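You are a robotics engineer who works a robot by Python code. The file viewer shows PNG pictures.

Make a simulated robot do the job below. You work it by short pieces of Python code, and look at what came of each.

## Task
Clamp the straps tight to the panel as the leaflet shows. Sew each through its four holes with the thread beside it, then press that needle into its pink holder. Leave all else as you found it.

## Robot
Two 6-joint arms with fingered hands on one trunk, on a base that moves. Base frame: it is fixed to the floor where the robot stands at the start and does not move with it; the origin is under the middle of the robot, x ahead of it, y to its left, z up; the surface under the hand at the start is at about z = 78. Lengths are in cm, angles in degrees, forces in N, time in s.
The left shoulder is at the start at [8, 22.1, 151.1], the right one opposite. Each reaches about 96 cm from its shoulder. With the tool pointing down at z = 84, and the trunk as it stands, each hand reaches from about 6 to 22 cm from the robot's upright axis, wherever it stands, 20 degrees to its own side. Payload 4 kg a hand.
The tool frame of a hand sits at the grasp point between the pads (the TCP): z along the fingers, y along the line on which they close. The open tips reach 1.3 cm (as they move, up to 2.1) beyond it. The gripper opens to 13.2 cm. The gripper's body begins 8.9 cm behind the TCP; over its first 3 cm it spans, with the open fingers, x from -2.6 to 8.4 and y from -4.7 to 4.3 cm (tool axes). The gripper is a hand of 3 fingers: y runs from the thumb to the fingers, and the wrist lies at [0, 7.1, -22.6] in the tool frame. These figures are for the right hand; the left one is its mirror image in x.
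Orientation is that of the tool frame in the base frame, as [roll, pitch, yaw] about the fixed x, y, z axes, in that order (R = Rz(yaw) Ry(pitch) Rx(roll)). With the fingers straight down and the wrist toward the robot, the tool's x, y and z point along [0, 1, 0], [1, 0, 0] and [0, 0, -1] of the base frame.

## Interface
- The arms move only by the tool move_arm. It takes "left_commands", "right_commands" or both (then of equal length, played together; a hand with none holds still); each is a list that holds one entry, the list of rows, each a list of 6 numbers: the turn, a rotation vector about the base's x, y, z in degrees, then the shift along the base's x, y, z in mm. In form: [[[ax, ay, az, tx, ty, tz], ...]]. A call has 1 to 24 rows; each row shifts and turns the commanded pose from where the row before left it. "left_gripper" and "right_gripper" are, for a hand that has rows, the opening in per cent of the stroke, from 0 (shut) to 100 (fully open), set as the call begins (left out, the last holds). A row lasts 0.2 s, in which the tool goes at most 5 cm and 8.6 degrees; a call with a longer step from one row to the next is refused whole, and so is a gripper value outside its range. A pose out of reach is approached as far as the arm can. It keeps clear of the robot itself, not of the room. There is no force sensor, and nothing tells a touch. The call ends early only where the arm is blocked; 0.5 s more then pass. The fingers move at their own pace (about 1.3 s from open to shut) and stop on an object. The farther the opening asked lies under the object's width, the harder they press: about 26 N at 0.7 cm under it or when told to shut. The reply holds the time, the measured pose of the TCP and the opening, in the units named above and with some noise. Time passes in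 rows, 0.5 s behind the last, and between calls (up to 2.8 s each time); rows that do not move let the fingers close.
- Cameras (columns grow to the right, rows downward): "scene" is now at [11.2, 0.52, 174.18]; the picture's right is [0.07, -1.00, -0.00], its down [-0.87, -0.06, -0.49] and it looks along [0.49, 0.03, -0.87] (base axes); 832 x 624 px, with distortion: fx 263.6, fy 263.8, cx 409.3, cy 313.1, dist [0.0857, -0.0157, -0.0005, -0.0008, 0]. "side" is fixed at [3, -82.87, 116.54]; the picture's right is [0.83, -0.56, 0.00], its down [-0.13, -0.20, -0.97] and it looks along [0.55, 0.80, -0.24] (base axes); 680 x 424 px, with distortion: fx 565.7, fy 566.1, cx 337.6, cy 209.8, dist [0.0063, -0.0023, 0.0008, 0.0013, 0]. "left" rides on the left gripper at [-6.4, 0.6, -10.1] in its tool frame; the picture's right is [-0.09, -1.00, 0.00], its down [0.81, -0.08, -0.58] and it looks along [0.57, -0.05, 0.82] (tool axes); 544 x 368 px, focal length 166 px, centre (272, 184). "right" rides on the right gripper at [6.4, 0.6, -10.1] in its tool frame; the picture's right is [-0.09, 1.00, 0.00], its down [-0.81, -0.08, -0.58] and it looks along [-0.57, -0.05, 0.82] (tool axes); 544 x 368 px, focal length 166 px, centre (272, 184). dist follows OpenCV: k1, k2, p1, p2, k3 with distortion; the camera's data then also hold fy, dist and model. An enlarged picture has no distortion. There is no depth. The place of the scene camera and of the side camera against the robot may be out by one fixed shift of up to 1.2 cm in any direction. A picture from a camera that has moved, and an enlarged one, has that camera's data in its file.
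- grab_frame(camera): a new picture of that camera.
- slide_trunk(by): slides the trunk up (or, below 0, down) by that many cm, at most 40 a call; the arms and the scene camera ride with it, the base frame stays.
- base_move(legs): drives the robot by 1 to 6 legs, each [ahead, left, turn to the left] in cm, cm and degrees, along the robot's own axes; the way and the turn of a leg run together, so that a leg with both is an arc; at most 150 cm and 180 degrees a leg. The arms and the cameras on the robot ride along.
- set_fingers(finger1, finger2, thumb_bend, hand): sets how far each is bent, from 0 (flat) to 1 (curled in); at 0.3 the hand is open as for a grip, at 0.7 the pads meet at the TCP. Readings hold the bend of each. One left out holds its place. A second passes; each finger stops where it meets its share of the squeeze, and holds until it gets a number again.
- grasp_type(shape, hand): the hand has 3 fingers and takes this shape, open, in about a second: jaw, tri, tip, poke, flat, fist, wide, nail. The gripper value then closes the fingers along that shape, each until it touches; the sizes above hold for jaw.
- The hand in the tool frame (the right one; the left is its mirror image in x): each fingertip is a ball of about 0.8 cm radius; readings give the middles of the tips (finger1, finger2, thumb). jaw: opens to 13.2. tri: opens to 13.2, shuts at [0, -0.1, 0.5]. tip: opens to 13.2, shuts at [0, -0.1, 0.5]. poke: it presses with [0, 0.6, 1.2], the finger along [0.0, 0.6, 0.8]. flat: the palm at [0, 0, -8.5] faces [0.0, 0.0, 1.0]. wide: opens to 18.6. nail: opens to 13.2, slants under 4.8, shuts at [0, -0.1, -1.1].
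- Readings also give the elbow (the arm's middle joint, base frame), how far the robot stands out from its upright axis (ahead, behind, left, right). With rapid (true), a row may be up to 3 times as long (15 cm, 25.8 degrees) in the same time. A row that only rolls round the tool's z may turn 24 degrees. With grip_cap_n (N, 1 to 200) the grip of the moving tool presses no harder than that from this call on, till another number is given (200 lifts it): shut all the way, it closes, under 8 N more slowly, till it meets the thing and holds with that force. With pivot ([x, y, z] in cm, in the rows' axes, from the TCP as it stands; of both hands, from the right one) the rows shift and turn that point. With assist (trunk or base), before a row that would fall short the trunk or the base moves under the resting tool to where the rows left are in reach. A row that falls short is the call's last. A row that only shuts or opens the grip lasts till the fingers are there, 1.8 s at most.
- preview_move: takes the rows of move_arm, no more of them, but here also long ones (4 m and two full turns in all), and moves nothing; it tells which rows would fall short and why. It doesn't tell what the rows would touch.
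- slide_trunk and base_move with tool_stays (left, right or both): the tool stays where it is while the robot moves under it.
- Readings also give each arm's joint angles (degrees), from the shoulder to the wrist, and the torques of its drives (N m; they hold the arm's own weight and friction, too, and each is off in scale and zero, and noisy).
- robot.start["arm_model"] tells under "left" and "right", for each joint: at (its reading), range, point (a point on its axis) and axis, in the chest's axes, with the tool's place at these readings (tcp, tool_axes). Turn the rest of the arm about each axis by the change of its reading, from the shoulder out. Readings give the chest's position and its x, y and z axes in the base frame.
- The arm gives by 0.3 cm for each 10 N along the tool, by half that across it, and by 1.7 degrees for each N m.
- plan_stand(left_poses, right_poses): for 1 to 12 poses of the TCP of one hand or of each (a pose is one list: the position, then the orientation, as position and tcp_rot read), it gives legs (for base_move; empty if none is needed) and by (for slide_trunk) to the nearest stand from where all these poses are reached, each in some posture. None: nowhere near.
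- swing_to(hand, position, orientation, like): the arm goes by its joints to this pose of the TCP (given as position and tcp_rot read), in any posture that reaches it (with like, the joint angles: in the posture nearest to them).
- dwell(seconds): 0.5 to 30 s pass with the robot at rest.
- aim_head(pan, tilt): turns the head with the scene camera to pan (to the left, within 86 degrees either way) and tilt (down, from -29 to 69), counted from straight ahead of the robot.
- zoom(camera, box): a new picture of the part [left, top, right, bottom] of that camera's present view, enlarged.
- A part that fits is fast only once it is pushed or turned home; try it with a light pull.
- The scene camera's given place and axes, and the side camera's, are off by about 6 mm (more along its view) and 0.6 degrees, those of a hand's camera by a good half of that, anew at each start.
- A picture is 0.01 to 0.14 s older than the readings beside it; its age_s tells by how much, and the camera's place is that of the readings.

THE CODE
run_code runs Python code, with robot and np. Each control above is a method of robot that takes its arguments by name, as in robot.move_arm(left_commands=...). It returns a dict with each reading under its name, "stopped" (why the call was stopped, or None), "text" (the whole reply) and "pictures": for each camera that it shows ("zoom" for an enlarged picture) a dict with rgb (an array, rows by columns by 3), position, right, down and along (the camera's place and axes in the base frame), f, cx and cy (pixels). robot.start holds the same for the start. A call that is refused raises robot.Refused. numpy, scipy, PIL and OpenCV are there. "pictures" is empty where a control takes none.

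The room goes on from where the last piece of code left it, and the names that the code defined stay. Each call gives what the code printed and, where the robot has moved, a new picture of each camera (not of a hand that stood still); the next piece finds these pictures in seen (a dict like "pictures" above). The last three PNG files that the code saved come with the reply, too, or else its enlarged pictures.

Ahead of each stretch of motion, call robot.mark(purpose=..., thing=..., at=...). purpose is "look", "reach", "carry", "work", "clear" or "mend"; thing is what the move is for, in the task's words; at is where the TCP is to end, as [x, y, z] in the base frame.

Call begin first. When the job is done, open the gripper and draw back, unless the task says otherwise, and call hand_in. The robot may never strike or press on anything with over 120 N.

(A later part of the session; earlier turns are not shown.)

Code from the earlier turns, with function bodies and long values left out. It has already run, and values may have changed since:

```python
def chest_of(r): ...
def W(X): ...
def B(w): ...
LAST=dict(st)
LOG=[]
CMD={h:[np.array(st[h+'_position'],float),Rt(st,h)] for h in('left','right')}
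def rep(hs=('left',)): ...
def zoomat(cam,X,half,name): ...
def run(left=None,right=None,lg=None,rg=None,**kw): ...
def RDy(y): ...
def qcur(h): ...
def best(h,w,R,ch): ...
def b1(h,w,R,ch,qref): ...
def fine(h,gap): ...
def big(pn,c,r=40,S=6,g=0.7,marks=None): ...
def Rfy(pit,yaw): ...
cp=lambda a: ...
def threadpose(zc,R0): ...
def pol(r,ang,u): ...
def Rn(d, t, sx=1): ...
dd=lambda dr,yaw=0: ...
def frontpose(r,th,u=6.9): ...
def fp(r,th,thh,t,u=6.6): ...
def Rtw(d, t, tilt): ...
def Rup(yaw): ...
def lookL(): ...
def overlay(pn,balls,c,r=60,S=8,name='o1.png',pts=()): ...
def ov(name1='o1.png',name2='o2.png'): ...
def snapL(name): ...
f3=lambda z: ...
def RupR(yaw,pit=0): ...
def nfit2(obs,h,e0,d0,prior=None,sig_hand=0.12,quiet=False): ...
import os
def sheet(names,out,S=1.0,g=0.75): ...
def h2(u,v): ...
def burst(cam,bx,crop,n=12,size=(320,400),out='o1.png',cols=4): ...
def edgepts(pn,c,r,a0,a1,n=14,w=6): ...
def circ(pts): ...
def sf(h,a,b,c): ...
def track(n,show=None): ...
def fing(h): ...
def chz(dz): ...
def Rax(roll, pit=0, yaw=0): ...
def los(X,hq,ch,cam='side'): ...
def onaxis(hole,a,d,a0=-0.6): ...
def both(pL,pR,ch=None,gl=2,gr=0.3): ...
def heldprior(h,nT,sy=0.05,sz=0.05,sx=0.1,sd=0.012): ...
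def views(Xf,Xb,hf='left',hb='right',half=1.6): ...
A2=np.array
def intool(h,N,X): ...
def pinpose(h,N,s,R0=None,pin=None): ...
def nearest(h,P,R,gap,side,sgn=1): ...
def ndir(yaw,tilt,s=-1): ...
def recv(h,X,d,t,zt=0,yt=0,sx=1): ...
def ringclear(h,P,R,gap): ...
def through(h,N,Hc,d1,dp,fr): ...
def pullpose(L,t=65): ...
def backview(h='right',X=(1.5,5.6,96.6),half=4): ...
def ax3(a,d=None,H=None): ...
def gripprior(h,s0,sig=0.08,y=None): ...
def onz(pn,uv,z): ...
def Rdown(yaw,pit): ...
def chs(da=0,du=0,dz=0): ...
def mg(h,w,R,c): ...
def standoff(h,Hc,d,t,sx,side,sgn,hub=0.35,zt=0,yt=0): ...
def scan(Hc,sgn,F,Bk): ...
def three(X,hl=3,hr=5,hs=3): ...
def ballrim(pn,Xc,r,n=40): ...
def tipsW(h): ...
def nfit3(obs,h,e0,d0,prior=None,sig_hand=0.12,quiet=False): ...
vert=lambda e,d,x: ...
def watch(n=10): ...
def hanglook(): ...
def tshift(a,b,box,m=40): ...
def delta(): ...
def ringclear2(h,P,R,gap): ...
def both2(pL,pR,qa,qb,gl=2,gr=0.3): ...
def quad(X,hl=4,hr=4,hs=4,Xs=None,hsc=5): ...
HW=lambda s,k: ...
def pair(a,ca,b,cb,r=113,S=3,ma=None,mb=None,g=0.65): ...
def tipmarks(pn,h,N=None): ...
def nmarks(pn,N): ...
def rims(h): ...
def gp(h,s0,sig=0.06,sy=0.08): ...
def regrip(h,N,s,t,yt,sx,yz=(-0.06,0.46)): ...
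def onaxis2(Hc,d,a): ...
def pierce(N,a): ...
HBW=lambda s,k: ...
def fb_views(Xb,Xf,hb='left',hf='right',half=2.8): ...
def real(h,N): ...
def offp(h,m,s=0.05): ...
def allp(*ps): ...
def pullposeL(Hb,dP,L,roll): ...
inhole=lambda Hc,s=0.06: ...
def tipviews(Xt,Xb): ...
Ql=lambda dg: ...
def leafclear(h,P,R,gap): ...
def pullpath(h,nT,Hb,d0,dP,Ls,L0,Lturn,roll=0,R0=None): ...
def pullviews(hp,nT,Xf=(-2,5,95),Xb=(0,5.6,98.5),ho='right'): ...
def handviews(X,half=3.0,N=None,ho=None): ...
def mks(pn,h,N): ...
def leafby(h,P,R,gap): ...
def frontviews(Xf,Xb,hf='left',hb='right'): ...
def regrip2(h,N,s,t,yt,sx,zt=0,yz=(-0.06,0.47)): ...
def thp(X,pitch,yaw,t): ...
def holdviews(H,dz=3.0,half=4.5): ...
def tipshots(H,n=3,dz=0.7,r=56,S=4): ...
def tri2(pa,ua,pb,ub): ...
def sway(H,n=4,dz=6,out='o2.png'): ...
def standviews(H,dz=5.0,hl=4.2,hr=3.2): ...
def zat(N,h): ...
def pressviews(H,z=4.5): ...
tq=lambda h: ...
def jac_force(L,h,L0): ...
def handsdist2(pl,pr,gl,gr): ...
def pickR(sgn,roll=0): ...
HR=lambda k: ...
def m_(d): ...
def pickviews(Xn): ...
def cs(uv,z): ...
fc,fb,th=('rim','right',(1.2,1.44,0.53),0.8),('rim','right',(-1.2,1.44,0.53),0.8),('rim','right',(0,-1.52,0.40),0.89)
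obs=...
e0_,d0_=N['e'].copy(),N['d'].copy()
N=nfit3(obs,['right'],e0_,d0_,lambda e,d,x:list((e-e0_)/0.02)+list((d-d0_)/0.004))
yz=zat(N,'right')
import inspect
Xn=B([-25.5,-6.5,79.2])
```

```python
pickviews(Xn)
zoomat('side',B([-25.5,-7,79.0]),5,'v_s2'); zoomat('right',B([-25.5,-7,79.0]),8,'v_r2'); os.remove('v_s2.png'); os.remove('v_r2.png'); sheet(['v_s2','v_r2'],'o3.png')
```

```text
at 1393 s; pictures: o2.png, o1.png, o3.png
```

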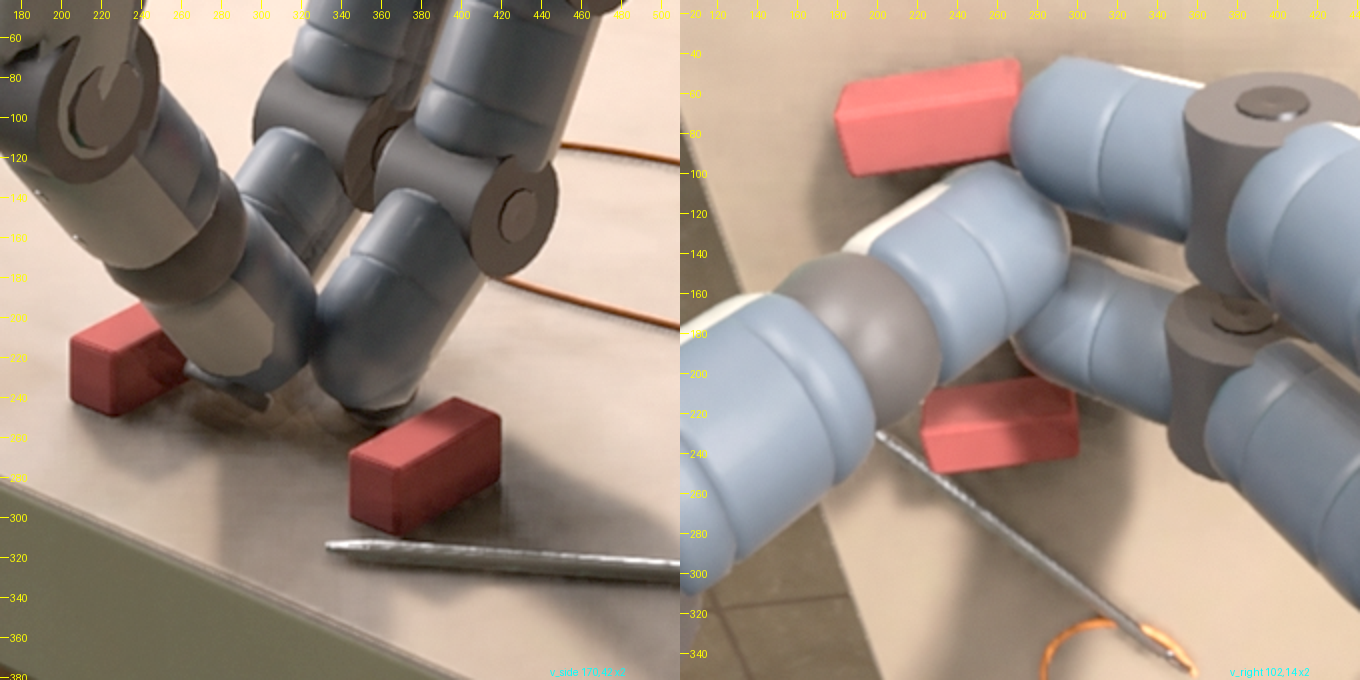

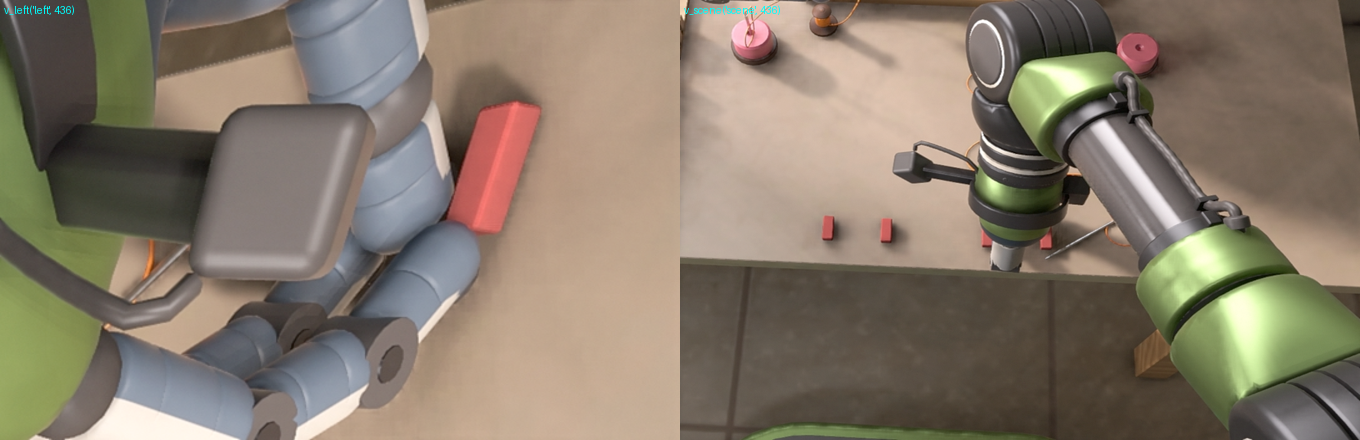

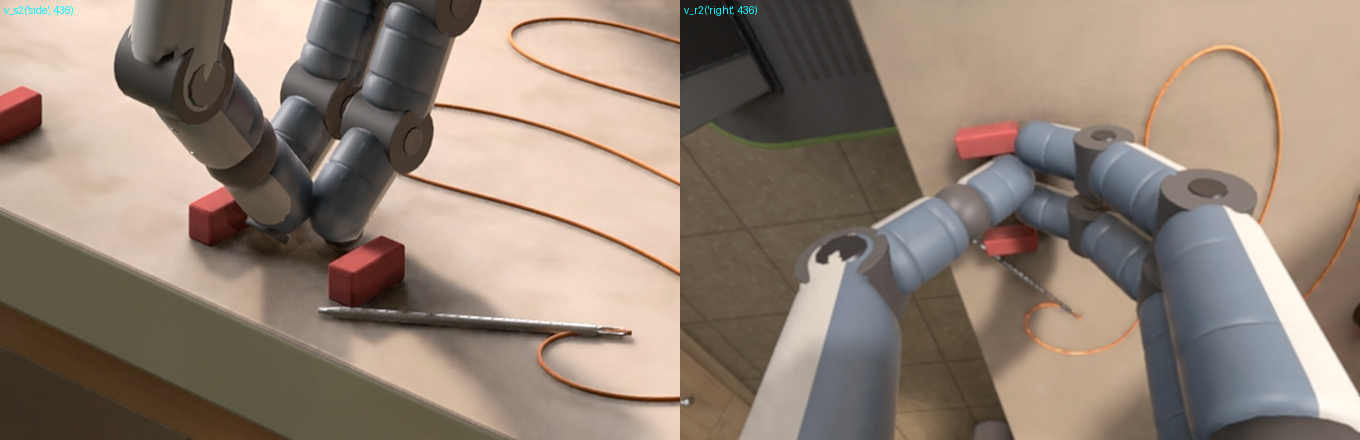

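```python
import linecache
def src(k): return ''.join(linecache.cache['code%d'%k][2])
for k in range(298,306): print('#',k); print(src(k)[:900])
```

```text
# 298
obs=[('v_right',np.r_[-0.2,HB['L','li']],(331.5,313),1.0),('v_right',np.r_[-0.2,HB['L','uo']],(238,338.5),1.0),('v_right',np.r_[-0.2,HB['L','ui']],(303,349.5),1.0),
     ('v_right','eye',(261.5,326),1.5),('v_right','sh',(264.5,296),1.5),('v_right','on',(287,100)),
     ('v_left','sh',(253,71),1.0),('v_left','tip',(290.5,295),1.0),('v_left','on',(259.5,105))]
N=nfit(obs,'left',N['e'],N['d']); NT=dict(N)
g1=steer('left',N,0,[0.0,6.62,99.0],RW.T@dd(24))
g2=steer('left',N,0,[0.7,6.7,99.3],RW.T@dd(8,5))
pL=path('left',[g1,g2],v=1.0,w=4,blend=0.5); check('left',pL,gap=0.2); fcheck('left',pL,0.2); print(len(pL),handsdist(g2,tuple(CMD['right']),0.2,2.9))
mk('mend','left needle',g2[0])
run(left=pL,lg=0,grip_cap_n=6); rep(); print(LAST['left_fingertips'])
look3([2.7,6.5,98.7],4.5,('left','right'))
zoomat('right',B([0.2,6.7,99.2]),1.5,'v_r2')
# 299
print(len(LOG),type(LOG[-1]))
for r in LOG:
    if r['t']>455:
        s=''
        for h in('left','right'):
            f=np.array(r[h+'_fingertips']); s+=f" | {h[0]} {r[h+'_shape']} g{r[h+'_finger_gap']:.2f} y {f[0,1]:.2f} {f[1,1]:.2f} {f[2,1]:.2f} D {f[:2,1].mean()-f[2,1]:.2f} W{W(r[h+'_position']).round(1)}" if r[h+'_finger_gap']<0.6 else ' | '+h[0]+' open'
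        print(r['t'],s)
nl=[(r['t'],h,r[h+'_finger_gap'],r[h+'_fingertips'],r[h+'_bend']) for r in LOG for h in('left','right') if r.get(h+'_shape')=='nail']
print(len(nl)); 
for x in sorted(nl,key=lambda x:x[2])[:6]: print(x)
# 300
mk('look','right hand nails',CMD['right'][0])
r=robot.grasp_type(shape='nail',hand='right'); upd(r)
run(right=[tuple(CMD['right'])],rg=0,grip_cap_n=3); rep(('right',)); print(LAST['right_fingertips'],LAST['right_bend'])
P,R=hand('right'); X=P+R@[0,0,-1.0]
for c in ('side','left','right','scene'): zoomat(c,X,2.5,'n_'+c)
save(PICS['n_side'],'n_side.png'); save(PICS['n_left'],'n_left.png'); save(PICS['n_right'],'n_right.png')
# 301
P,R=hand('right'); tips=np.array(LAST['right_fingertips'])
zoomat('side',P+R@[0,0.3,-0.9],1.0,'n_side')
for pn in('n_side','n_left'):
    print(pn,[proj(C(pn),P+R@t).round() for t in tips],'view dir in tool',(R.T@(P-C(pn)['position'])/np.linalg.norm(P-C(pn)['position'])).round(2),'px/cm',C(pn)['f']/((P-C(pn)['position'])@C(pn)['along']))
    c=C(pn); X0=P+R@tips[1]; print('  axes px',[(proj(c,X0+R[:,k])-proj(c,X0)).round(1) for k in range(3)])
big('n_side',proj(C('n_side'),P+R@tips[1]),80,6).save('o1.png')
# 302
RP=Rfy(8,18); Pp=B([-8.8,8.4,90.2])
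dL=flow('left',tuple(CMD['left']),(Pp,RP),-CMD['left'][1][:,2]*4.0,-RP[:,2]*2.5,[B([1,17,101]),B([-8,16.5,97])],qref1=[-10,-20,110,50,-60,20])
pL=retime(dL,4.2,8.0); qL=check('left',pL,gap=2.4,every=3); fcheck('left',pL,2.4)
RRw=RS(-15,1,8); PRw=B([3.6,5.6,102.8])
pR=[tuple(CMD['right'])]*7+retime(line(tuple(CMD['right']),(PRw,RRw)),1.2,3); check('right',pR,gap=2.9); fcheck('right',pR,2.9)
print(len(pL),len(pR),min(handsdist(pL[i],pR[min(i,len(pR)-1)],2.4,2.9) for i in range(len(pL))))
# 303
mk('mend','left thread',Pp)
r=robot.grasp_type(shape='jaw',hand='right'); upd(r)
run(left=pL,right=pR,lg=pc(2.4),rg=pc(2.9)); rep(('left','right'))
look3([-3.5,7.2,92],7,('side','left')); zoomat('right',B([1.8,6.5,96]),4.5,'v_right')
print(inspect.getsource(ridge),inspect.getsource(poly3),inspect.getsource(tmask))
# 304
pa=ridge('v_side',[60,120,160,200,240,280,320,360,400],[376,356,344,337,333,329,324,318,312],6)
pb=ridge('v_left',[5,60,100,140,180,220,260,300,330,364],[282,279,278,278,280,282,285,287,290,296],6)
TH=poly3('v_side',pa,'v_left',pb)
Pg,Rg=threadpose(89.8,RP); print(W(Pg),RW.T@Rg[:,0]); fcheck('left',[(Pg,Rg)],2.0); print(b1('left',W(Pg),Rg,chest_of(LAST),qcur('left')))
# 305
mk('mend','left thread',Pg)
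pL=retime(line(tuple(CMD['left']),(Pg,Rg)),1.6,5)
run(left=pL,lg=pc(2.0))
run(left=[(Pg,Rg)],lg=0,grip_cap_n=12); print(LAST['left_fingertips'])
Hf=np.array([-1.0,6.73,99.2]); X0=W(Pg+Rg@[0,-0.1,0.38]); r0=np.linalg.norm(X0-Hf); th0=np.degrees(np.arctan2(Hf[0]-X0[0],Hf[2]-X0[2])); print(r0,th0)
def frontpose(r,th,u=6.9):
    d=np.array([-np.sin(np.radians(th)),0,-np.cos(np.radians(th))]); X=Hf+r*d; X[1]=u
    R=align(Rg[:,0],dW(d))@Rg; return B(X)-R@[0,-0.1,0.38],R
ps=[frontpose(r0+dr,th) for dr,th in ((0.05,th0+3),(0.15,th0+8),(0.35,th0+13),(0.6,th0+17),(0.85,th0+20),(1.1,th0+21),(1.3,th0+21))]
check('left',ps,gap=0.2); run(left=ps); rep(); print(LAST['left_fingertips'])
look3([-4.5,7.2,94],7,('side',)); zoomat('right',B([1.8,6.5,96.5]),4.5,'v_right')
at 1393 s; pictures: none, as the robot has not moved
```

```python
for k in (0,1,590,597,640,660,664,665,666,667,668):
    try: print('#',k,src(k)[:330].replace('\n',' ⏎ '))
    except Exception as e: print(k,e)
zoomat('side',B([-26.5,-11.5,78.2]),3.0,'v_side'); zoomat('scene',B([-26.5,-11.5,78.2]),4,'v_scene'); zoomat('right',B([-26.5,-11.5,78.2]),4,'v_right'); zoomat('left',B([-26.5,-11.5,78.2]),4,'v_left')
[os.remove(n+'.png') for n in('v_left','v_right','v_side','v_scene')]
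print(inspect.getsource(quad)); quad()
```

```text
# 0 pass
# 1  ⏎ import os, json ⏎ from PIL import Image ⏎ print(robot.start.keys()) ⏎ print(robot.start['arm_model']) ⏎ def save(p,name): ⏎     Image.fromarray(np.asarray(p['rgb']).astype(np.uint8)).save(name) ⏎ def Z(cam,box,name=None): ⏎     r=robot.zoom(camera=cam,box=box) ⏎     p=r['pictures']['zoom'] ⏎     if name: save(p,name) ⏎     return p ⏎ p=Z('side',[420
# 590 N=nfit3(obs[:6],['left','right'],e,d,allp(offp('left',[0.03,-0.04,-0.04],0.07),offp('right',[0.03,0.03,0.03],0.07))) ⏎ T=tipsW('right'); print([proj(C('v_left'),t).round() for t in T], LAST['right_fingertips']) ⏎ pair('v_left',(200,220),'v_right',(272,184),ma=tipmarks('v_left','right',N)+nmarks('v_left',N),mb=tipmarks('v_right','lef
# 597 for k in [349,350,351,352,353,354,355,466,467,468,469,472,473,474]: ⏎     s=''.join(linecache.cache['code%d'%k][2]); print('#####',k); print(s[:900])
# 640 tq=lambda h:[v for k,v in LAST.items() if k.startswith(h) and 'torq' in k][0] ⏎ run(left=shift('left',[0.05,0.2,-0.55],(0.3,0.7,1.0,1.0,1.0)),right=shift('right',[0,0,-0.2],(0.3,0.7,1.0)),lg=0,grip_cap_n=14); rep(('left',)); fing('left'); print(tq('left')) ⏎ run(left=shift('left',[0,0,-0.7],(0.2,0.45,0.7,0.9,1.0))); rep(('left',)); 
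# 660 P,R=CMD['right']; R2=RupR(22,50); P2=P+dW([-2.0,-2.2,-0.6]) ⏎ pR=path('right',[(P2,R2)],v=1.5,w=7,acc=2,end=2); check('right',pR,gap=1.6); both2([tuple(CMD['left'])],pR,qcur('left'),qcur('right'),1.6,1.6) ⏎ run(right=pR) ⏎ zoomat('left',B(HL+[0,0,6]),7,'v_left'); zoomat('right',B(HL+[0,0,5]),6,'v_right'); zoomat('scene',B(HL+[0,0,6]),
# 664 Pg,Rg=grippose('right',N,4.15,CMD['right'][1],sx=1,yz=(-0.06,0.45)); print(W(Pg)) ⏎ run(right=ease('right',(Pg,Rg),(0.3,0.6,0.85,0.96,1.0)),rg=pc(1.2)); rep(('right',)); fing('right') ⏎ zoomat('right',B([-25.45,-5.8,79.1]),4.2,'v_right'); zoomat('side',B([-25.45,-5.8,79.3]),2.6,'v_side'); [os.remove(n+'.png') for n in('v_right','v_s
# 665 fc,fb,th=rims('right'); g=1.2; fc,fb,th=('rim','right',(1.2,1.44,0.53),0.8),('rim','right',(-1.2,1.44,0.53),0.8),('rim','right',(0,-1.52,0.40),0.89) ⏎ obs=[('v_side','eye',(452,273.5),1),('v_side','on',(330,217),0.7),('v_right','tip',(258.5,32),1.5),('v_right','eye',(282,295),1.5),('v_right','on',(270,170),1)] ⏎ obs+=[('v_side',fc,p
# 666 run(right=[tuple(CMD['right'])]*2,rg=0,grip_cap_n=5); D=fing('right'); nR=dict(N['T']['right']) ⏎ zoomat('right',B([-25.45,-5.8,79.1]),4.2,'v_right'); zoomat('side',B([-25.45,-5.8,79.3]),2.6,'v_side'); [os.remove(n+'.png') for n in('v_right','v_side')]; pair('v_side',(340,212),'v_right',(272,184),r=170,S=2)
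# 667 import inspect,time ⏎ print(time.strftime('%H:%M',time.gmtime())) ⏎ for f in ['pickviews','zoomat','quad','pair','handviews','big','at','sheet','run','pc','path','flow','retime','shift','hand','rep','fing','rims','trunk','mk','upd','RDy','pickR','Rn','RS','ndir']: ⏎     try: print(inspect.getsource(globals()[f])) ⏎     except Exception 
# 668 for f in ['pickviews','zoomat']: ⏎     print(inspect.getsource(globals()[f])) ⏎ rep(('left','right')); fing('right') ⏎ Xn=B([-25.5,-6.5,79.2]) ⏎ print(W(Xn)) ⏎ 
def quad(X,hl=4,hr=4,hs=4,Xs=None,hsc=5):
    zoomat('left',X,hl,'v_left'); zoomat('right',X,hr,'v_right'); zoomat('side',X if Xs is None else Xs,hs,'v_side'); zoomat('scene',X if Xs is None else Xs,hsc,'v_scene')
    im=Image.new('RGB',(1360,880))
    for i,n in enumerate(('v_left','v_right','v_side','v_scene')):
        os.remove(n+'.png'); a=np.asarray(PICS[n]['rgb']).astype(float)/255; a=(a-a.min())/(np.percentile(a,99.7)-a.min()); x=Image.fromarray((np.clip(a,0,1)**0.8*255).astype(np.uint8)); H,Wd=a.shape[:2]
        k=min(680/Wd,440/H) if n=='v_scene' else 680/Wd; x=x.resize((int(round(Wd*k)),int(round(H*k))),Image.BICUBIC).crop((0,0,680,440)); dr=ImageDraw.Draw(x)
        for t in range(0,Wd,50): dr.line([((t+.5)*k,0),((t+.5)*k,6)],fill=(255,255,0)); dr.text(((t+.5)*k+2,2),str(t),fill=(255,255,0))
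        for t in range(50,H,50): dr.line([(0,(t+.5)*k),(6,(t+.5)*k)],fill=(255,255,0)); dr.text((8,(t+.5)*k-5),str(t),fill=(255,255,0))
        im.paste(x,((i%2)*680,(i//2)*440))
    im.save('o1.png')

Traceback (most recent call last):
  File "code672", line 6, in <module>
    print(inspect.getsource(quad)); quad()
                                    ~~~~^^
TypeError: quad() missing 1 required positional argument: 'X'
at 1397 s; pictures: 3359_zoom.png, 3360_zoom.png, 3361_zoom.png
```

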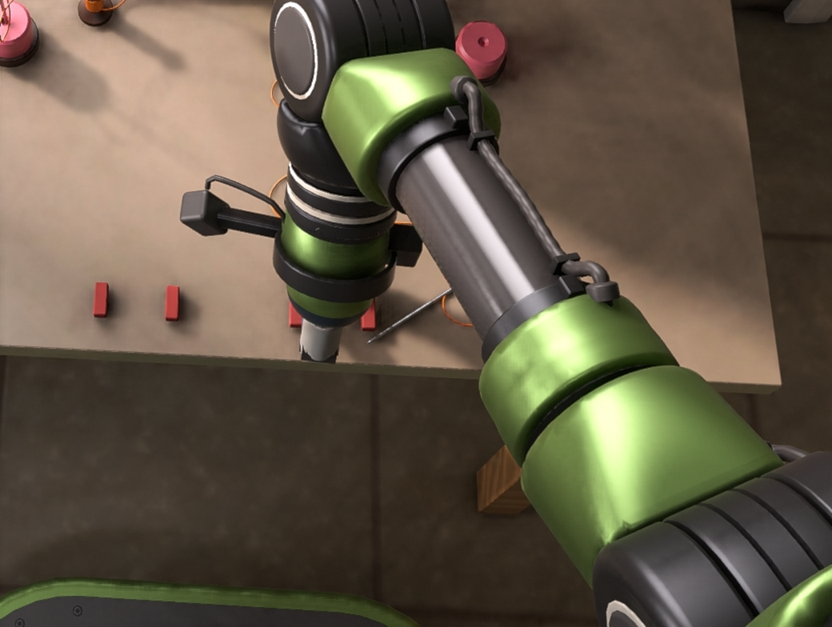

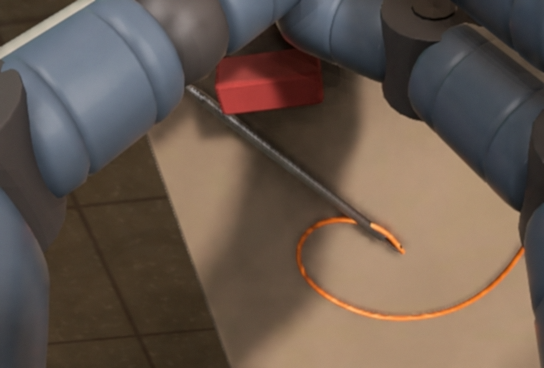

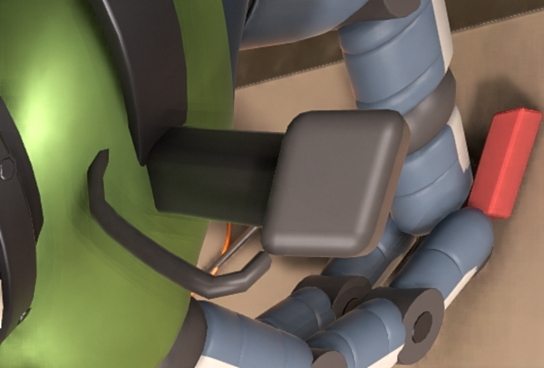

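```python
nl=[(r['t'],h,r[h+'_finger_gap'],r[h+'_fingertips'],r[h+'_bend'],W(r[h+'_position']).round(2).tolist()) for r in LOG for h in('left','right') if r.get(h+'_shape')=='nail']
print(len(nl))
for x in nl[::max(1,len(nl)//14)]: print(x)
print(nl[-2:])
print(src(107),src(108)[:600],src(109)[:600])
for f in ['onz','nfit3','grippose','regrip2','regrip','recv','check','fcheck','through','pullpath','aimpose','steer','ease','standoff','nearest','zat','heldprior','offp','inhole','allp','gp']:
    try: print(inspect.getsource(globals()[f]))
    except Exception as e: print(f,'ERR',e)
quad(B([-26.3,-11.3,78.2]),4,4,2.8,hsc=4)
big('n_side',(340,212),r=200,S=2).save('o2.png')
```

```text
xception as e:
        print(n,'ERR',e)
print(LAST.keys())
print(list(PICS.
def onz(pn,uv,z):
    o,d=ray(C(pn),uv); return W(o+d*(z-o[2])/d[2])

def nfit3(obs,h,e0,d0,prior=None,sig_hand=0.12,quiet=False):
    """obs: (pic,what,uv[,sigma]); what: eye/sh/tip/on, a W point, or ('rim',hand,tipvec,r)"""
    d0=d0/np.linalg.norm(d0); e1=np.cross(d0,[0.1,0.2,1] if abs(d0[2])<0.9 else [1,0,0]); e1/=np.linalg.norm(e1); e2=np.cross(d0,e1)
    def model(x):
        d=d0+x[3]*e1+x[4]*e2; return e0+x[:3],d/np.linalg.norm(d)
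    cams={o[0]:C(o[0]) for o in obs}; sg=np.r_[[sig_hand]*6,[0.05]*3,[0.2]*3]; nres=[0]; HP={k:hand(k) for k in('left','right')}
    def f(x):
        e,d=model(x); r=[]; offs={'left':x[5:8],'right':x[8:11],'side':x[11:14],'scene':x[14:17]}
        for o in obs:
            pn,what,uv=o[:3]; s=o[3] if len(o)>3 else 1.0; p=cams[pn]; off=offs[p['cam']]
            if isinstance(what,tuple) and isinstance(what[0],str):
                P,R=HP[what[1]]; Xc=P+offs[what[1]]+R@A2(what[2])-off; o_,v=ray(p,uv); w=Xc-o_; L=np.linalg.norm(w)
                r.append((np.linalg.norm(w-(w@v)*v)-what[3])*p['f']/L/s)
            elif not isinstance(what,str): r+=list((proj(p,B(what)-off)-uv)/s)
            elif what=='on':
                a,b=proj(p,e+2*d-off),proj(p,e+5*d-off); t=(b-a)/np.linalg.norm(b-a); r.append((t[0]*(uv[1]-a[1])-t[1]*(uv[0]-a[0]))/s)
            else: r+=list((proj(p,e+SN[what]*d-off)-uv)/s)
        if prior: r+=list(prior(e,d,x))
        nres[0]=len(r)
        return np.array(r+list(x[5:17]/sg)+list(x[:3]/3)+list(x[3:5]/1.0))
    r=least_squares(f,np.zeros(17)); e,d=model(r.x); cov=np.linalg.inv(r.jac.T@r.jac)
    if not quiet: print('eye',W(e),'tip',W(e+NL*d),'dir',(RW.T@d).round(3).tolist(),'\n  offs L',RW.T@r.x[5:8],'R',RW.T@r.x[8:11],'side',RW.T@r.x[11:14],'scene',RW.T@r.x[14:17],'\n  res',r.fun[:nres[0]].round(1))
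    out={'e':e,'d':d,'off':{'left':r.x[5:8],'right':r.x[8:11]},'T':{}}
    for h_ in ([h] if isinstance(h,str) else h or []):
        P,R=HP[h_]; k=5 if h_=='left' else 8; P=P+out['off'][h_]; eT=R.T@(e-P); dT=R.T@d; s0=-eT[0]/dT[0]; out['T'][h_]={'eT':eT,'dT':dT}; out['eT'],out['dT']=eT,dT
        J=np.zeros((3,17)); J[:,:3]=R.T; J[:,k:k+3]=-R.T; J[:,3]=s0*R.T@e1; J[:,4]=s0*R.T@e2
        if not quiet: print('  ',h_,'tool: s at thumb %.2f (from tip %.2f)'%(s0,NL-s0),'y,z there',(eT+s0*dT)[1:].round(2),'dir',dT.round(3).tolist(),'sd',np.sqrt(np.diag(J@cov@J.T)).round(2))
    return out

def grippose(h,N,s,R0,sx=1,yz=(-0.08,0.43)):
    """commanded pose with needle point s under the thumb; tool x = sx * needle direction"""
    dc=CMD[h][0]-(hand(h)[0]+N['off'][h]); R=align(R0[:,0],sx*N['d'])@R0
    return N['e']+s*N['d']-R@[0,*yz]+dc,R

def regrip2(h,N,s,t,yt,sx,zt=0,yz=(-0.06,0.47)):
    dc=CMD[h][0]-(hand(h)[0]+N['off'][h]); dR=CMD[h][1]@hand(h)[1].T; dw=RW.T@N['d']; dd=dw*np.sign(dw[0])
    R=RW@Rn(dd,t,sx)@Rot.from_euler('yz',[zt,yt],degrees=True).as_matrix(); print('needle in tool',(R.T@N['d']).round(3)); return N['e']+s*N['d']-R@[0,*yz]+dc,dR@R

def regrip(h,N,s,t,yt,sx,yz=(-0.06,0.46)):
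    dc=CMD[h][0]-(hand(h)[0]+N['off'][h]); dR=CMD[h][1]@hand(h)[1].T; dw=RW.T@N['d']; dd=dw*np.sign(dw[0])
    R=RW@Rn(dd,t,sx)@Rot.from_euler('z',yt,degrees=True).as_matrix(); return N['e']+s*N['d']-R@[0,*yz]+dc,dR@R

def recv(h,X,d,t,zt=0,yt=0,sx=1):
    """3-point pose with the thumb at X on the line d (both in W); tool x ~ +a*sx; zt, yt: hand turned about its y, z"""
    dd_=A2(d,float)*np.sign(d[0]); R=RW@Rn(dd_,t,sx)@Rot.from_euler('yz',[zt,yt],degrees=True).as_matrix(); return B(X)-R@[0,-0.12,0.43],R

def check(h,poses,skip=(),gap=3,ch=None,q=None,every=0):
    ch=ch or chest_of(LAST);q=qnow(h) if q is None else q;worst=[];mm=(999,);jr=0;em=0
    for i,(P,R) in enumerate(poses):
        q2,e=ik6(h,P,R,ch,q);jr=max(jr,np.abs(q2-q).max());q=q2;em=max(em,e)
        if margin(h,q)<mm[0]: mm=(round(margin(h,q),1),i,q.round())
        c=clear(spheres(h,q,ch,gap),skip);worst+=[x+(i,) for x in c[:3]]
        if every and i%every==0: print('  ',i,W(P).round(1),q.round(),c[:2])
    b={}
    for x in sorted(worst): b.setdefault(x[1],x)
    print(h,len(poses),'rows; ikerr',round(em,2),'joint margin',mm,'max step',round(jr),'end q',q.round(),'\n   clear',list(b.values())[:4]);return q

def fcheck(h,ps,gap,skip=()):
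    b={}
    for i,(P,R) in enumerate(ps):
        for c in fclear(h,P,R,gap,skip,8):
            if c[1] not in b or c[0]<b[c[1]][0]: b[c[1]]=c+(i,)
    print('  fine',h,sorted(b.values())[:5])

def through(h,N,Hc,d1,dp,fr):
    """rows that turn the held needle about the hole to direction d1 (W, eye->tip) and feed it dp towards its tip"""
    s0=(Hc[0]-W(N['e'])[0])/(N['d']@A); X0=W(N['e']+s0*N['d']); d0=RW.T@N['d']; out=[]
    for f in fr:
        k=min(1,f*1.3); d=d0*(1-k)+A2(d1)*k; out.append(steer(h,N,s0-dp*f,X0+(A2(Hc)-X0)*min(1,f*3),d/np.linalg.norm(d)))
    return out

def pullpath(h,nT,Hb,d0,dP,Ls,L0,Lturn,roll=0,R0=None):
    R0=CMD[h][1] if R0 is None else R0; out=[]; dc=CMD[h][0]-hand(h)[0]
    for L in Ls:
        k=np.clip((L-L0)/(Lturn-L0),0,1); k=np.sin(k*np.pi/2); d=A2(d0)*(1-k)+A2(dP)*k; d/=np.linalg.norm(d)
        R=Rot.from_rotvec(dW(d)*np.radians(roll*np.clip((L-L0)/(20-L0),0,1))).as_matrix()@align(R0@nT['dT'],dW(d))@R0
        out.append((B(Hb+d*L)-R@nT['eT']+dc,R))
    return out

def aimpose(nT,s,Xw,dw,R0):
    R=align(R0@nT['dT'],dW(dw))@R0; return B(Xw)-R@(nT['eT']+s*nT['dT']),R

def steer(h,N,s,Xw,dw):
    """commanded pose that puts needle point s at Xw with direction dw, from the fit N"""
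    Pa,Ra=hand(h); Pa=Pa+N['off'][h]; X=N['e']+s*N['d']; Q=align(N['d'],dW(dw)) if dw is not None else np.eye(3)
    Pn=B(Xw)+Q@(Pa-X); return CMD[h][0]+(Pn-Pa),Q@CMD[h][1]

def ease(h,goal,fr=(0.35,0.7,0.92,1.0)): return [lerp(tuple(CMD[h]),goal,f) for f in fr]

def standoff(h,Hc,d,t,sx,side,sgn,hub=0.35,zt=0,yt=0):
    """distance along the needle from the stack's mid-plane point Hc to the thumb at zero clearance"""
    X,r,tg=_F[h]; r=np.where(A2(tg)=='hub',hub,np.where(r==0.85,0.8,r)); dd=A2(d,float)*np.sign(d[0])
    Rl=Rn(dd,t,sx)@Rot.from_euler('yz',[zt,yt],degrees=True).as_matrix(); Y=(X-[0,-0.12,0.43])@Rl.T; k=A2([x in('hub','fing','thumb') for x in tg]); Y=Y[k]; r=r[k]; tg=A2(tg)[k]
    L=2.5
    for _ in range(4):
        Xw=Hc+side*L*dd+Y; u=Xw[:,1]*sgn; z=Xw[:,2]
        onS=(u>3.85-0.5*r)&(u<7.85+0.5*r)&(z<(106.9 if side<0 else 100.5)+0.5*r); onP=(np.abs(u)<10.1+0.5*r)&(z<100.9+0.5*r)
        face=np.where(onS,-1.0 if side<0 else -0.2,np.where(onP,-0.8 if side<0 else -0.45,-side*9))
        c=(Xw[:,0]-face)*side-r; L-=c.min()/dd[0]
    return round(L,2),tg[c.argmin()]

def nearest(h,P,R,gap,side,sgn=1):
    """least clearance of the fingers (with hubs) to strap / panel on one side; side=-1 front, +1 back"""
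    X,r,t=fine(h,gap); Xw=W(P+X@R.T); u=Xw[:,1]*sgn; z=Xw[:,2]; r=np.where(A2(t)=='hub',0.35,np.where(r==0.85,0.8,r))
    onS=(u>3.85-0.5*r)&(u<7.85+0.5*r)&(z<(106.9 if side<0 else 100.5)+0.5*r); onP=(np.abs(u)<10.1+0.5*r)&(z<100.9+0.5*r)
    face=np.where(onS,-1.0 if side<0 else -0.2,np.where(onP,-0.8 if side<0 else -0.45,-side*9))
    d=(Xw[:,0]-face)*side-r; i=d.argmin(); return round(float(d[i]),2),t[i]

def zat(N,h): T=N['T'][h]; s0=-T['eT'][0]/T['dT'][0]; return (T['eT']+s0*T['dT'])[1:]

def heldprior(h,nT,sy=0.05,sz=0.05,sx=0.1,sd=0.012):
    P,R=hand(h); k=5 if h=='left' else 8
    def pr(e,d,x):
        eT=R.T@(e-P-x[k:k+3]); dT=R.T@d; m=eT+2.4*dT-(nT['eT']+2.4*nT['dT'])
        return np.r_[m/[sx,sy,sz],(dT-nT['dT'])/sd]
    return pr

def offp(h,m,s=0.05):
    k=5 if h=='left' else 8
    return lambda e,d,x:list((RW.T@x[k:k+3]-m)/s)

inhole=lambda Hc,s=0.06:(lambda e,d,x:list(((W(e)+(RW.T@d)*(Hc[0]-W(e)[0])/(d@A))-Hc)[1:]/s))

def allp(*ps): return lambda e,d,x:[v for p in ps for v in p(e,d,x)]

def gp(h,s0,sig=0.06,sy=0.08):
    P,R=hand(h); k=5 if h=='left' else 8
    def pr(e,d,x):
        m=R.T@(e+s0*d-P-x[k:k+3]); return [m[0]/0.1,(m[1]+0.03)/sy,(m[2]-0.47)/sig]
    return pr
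at 1401 s; pictures: o1.png, o2.png
```

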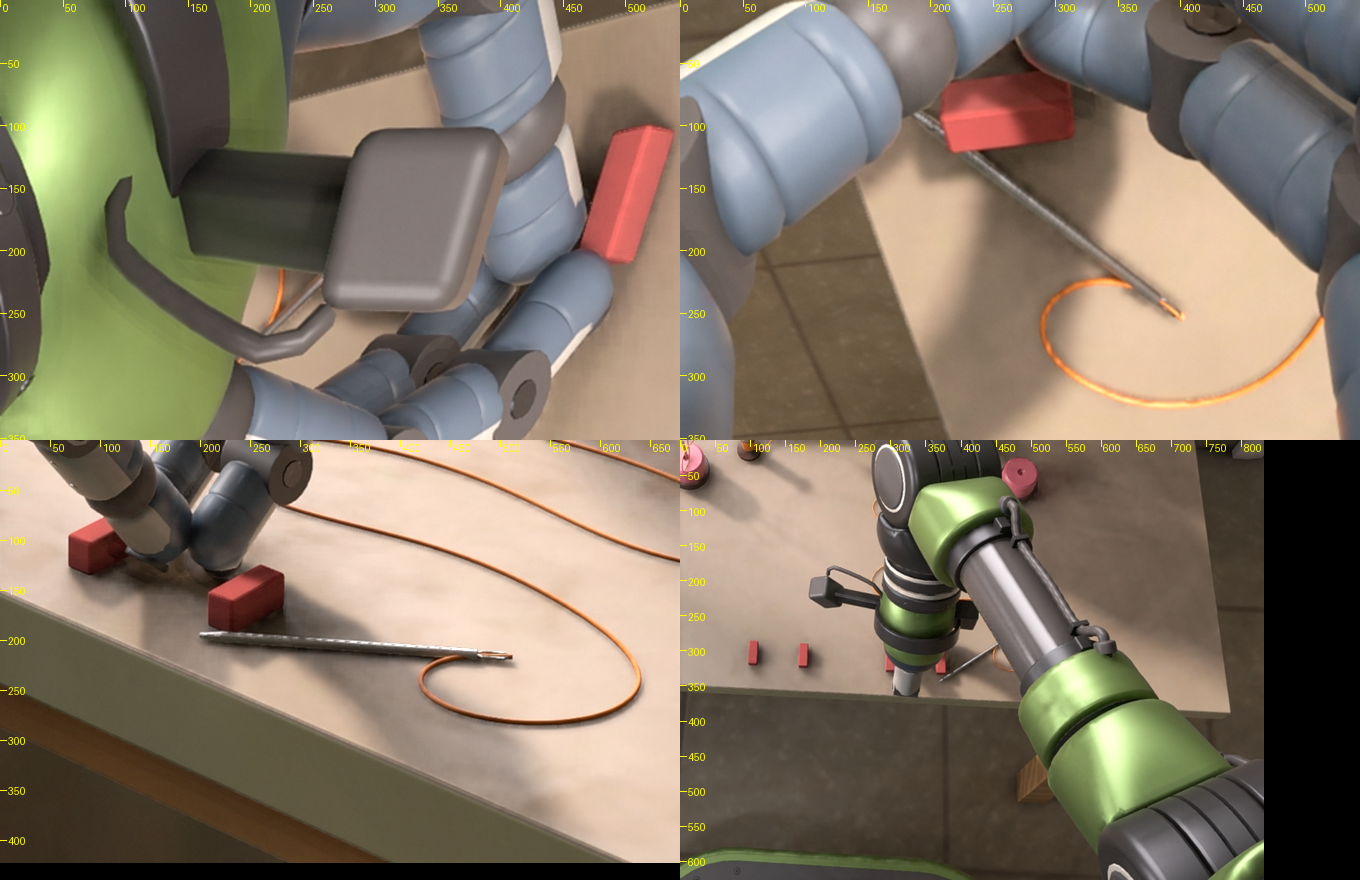

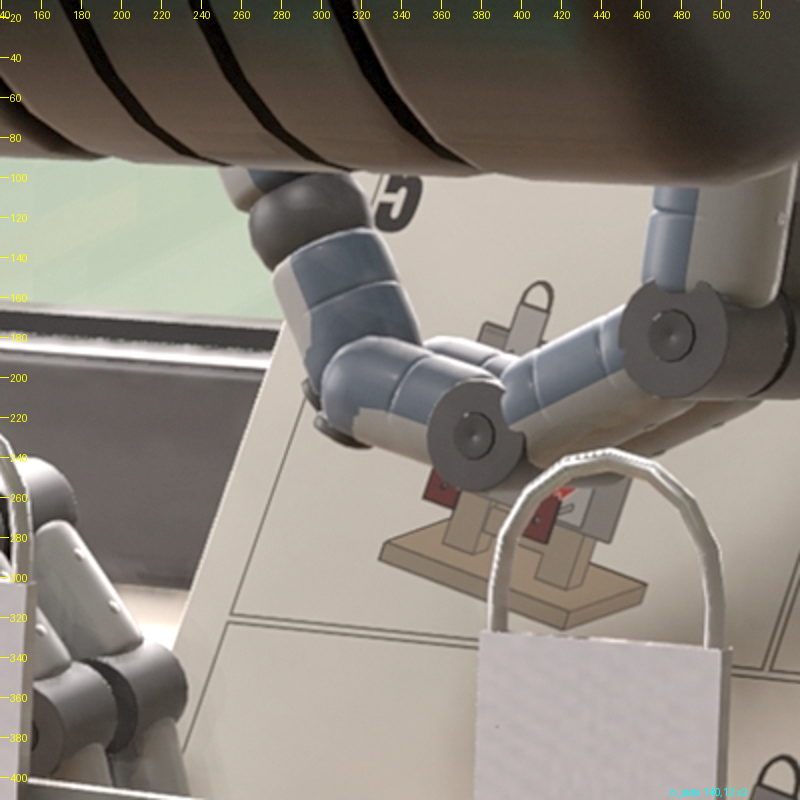

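```python
print(len(nl))
for x in nl[::max(1,len(nl)//10)]+nl[-2:]: print(x)
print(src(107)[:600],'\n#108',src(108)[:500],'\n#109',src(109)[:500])
print('side tip',onz('v_side',(200,195),78.18),'eye',onz('v_side',(512,217),78.18)); print('right tip',onz('v_right',(189,90),78.18),'eye',onz('v_right',(403,253.5),78.18)); print('scene tip',onz('v_scene',(368,342),78.18))
print('block corner',onz('v_side',(231,191),78.05),onz('v_side',(283,166),78.05),onz('v_side',(208,184),78.05))
print('thread',[onz('v_side',p,78.1).round(1).tolist() for p in((460,217),(420,238),(470,275),(560,283),(640,238),(560,155),(400,90),(290,67))])
zoomat('side',B([-16,-10,78.2]),8.0,'v_s2'); os.remove('v_s2.png'); sheet(['v_s2'],'o3.png')
pair('v_side',(290,205),'v_right',(300,190),r=113,S=3)
```

```text
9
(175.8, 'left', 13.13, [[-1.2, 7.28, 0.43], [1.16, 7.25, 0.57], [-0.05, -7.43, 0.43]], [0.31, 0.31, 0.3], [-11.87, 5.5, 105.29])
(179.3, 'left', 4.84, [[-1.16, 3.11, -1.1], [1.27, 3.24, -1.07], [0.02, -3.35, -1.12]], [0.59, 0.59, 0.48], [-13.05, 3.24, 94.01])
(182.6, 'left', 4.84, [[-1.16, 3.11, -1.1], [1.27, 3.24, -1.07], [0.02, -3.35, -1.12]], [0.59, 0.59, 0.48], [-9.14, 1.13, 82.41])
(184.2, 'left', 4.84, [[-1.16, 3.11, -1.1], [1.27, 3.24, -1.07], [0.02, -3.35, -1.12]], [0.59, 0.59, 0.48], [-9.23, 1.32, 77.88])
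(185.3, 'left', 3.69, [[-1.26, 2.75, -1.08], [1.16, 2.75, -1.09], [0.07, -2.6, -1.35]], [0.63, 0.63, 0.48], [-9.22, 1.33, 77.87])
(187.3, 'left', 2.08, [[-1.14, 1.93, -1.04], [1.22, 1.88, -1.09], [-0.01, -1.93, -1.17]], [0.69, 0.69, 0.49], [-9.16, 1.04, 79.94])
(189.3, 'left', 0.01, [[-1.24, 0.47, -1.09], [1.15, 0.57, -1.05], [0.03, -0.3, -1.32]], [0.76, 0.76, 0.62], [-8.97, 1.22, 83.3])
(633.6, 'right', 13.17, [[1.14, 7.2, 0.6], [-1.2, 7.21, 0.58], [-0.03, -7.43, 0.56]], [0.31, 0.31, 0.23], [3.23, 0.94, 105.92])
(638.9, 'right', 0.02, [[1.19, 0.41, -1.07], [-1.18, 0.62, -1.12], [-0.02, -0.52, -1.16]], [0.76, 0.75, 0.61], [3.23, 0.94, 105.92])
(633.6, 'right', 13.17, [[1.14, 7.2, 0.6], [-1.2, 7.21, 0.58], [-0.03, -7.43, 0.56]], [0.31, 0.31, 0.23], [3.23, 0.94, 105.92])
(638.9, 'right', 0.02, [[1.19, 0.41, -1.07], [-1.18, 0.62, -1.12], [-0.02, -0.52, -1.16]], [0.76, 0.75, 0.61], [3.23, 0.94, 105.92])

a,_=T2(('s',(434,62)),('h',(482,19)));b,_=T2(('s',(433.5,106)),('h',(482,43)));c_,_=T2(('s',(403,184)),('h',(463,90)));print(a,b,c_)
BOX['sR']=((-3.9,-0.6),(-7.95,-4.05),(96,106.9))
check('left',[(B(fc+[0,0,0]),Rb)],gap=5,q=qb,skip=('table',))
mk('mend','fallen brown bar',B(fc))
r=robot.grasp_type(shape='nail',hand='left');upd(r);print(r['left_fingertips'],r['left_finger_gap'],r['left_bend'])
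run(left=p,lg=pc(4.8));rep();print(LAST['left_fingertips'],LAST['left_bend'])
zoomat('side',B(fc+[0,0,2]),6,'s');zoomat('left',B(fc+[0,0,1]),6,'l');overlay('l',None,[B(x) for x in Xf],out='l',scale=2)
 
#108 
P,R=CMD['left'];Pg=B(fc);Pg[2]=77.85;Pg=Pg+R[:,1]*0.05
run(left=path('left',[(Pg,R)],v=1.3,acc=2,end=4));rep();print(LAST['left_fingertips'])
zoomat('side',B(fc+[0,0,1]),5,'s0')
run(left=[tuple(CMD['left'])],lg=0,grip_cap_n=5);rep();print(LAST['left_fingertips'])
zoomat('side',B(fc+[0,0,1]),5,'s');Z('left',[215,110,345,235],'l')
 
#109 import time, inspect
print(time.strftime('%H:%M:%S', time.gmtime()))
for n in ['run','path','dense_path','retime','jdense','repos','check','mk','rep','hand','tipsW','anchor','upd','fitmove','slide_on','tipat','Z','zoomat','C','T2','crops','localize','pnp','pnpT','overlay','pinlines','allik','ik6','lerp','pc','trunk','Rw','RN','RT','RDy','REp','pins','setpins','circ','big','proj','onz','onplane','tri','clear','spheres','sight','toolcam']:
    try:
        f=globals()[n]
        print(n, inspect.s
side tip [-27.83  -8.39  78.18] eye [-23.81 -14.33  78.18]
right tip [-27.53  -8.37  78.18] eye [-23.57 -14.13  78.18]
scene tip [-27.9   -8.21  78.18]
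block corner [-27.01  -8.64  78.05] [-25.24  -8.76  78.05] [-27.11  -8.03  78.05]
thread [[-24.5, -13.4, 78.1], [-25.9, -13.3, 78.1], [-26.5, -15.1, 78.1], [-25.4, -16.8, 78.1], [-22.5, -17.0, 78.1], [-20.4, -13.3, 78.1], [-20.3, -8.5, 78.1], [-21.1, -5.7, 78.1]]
at 1403 s; pictures: o3.png, o2.png
```

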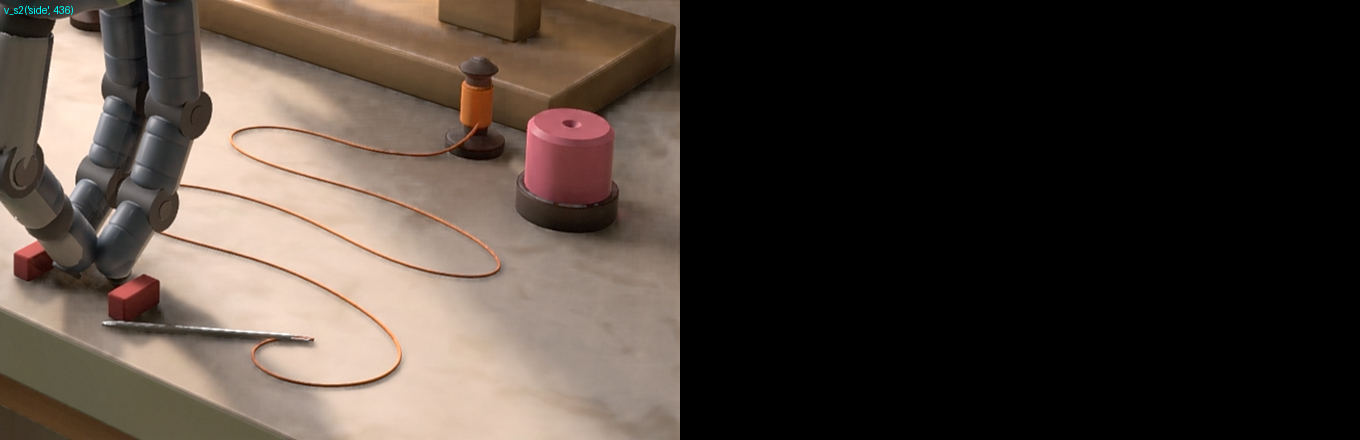

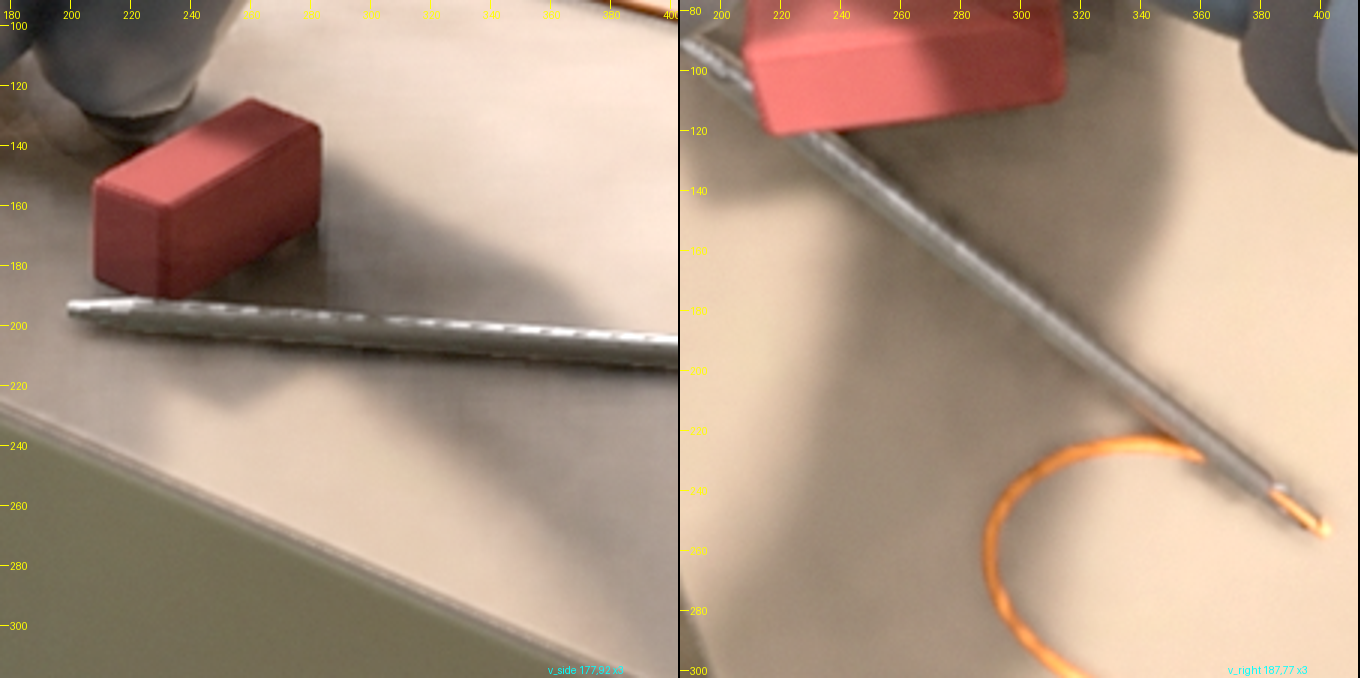

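```python
eN=A2([-23.78,-14.3,78.18]); dL_=A2([-4.0,5.9,0]); dL_/=np.linalg.norm(dL_); nL_=A2([dL_[1],-dL_[0],0]); yawN=np.degrees(np.arctan2(nL_[1],nL_[0])); print(dL_,nL_,yawN)
ch=chest_of(LAST); print(ch[0] if isinstance(ch,tuple) else ch)
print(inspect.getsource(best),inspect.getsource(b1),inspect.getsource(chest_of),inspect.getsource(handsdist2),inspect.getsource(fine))
def chz(dz):
    c=chest_of(LAST); return (c[0]+A2([0,0,dz]),)+tuple(c[1:])
for dz in(3,0,-4,-9):
    for h in('right','left'):
        for y,s0 in((yawN,3.2),(yawN+180,4.15)):
            X=eN+s0*dL_; X[2]=77.85
            print(dz,h,round(y),b1(h,X,RDy(y),chz(dz),qcur(h)))
```

```text
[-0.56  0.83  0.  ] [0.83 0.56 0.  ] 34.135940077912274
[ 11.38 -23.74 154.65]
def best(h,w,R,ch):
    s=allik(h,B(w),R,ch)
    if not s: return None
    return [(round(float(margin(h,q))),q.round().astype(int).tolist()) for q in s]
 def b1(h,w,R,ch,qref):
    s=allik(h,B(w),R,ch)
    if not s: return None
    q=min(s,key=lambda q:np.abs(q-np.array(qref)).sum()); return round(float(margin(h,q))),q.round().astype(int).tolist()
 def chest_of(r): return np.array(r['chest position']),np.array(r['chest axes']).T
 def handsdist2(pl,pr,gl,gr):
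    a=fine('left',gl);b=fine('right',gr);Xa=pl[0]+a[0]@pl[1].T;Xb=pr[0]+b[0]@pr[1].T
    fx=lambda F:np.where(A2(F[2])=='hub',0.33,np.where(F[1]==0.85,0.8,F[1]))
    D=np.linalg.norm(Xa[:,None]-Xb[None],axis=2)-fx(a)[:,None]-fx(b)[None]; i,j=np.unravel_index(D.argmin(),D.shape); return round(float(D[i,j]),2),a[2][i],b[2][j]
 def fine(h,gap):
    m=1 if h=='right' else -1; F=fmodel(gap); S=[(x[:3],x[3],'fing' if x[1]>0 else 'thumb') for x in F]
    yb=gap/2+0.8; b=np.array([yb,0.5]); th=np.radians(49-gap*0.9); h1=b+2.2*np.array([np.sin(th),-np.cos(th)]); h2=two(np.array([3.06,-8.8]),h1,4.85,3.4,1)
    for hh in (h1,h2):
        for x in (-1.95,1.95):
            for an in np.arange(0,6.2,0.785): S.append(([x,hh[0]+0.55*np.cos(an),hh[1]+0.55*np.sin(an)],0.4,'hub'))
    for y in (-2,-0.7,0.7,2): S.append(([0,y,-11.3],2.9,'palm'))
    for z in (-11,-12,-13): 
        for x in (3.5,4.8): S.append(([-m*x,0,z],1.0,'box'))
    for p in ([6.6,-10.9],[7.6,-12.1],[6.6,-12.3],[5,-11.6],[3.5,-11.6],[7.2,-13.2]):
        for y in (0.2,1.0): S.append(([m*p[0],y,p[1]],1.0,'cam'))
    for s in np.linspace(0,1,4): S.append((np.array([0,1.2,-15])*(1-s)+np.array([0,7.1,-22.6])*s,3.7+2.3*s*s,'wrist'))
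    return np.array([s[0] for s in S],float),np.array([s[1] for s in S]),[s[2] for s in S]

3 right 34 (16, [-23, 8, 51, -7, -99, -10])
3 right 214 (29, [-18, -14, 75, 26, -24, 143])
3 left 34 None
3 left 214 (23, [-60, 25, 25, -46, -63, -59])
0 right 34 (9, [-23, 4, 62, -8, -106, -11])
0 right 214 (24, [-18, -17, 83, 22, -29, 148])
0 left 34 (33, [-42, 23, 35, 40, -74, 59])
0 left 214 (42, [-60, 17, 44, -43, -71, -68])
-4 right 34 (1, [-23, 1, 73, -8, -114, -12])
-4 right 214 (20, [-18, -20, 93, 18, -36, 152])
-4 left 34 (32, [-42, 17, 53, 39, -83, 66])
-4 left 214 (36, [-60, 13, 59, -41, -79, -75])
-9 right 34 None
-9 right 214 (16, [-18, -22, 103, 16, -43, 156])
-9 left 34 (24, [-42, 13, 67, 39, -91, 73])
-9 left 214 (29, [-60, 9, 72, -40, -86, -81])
at 1403 s; pictures: none, as the robot has not moved
```

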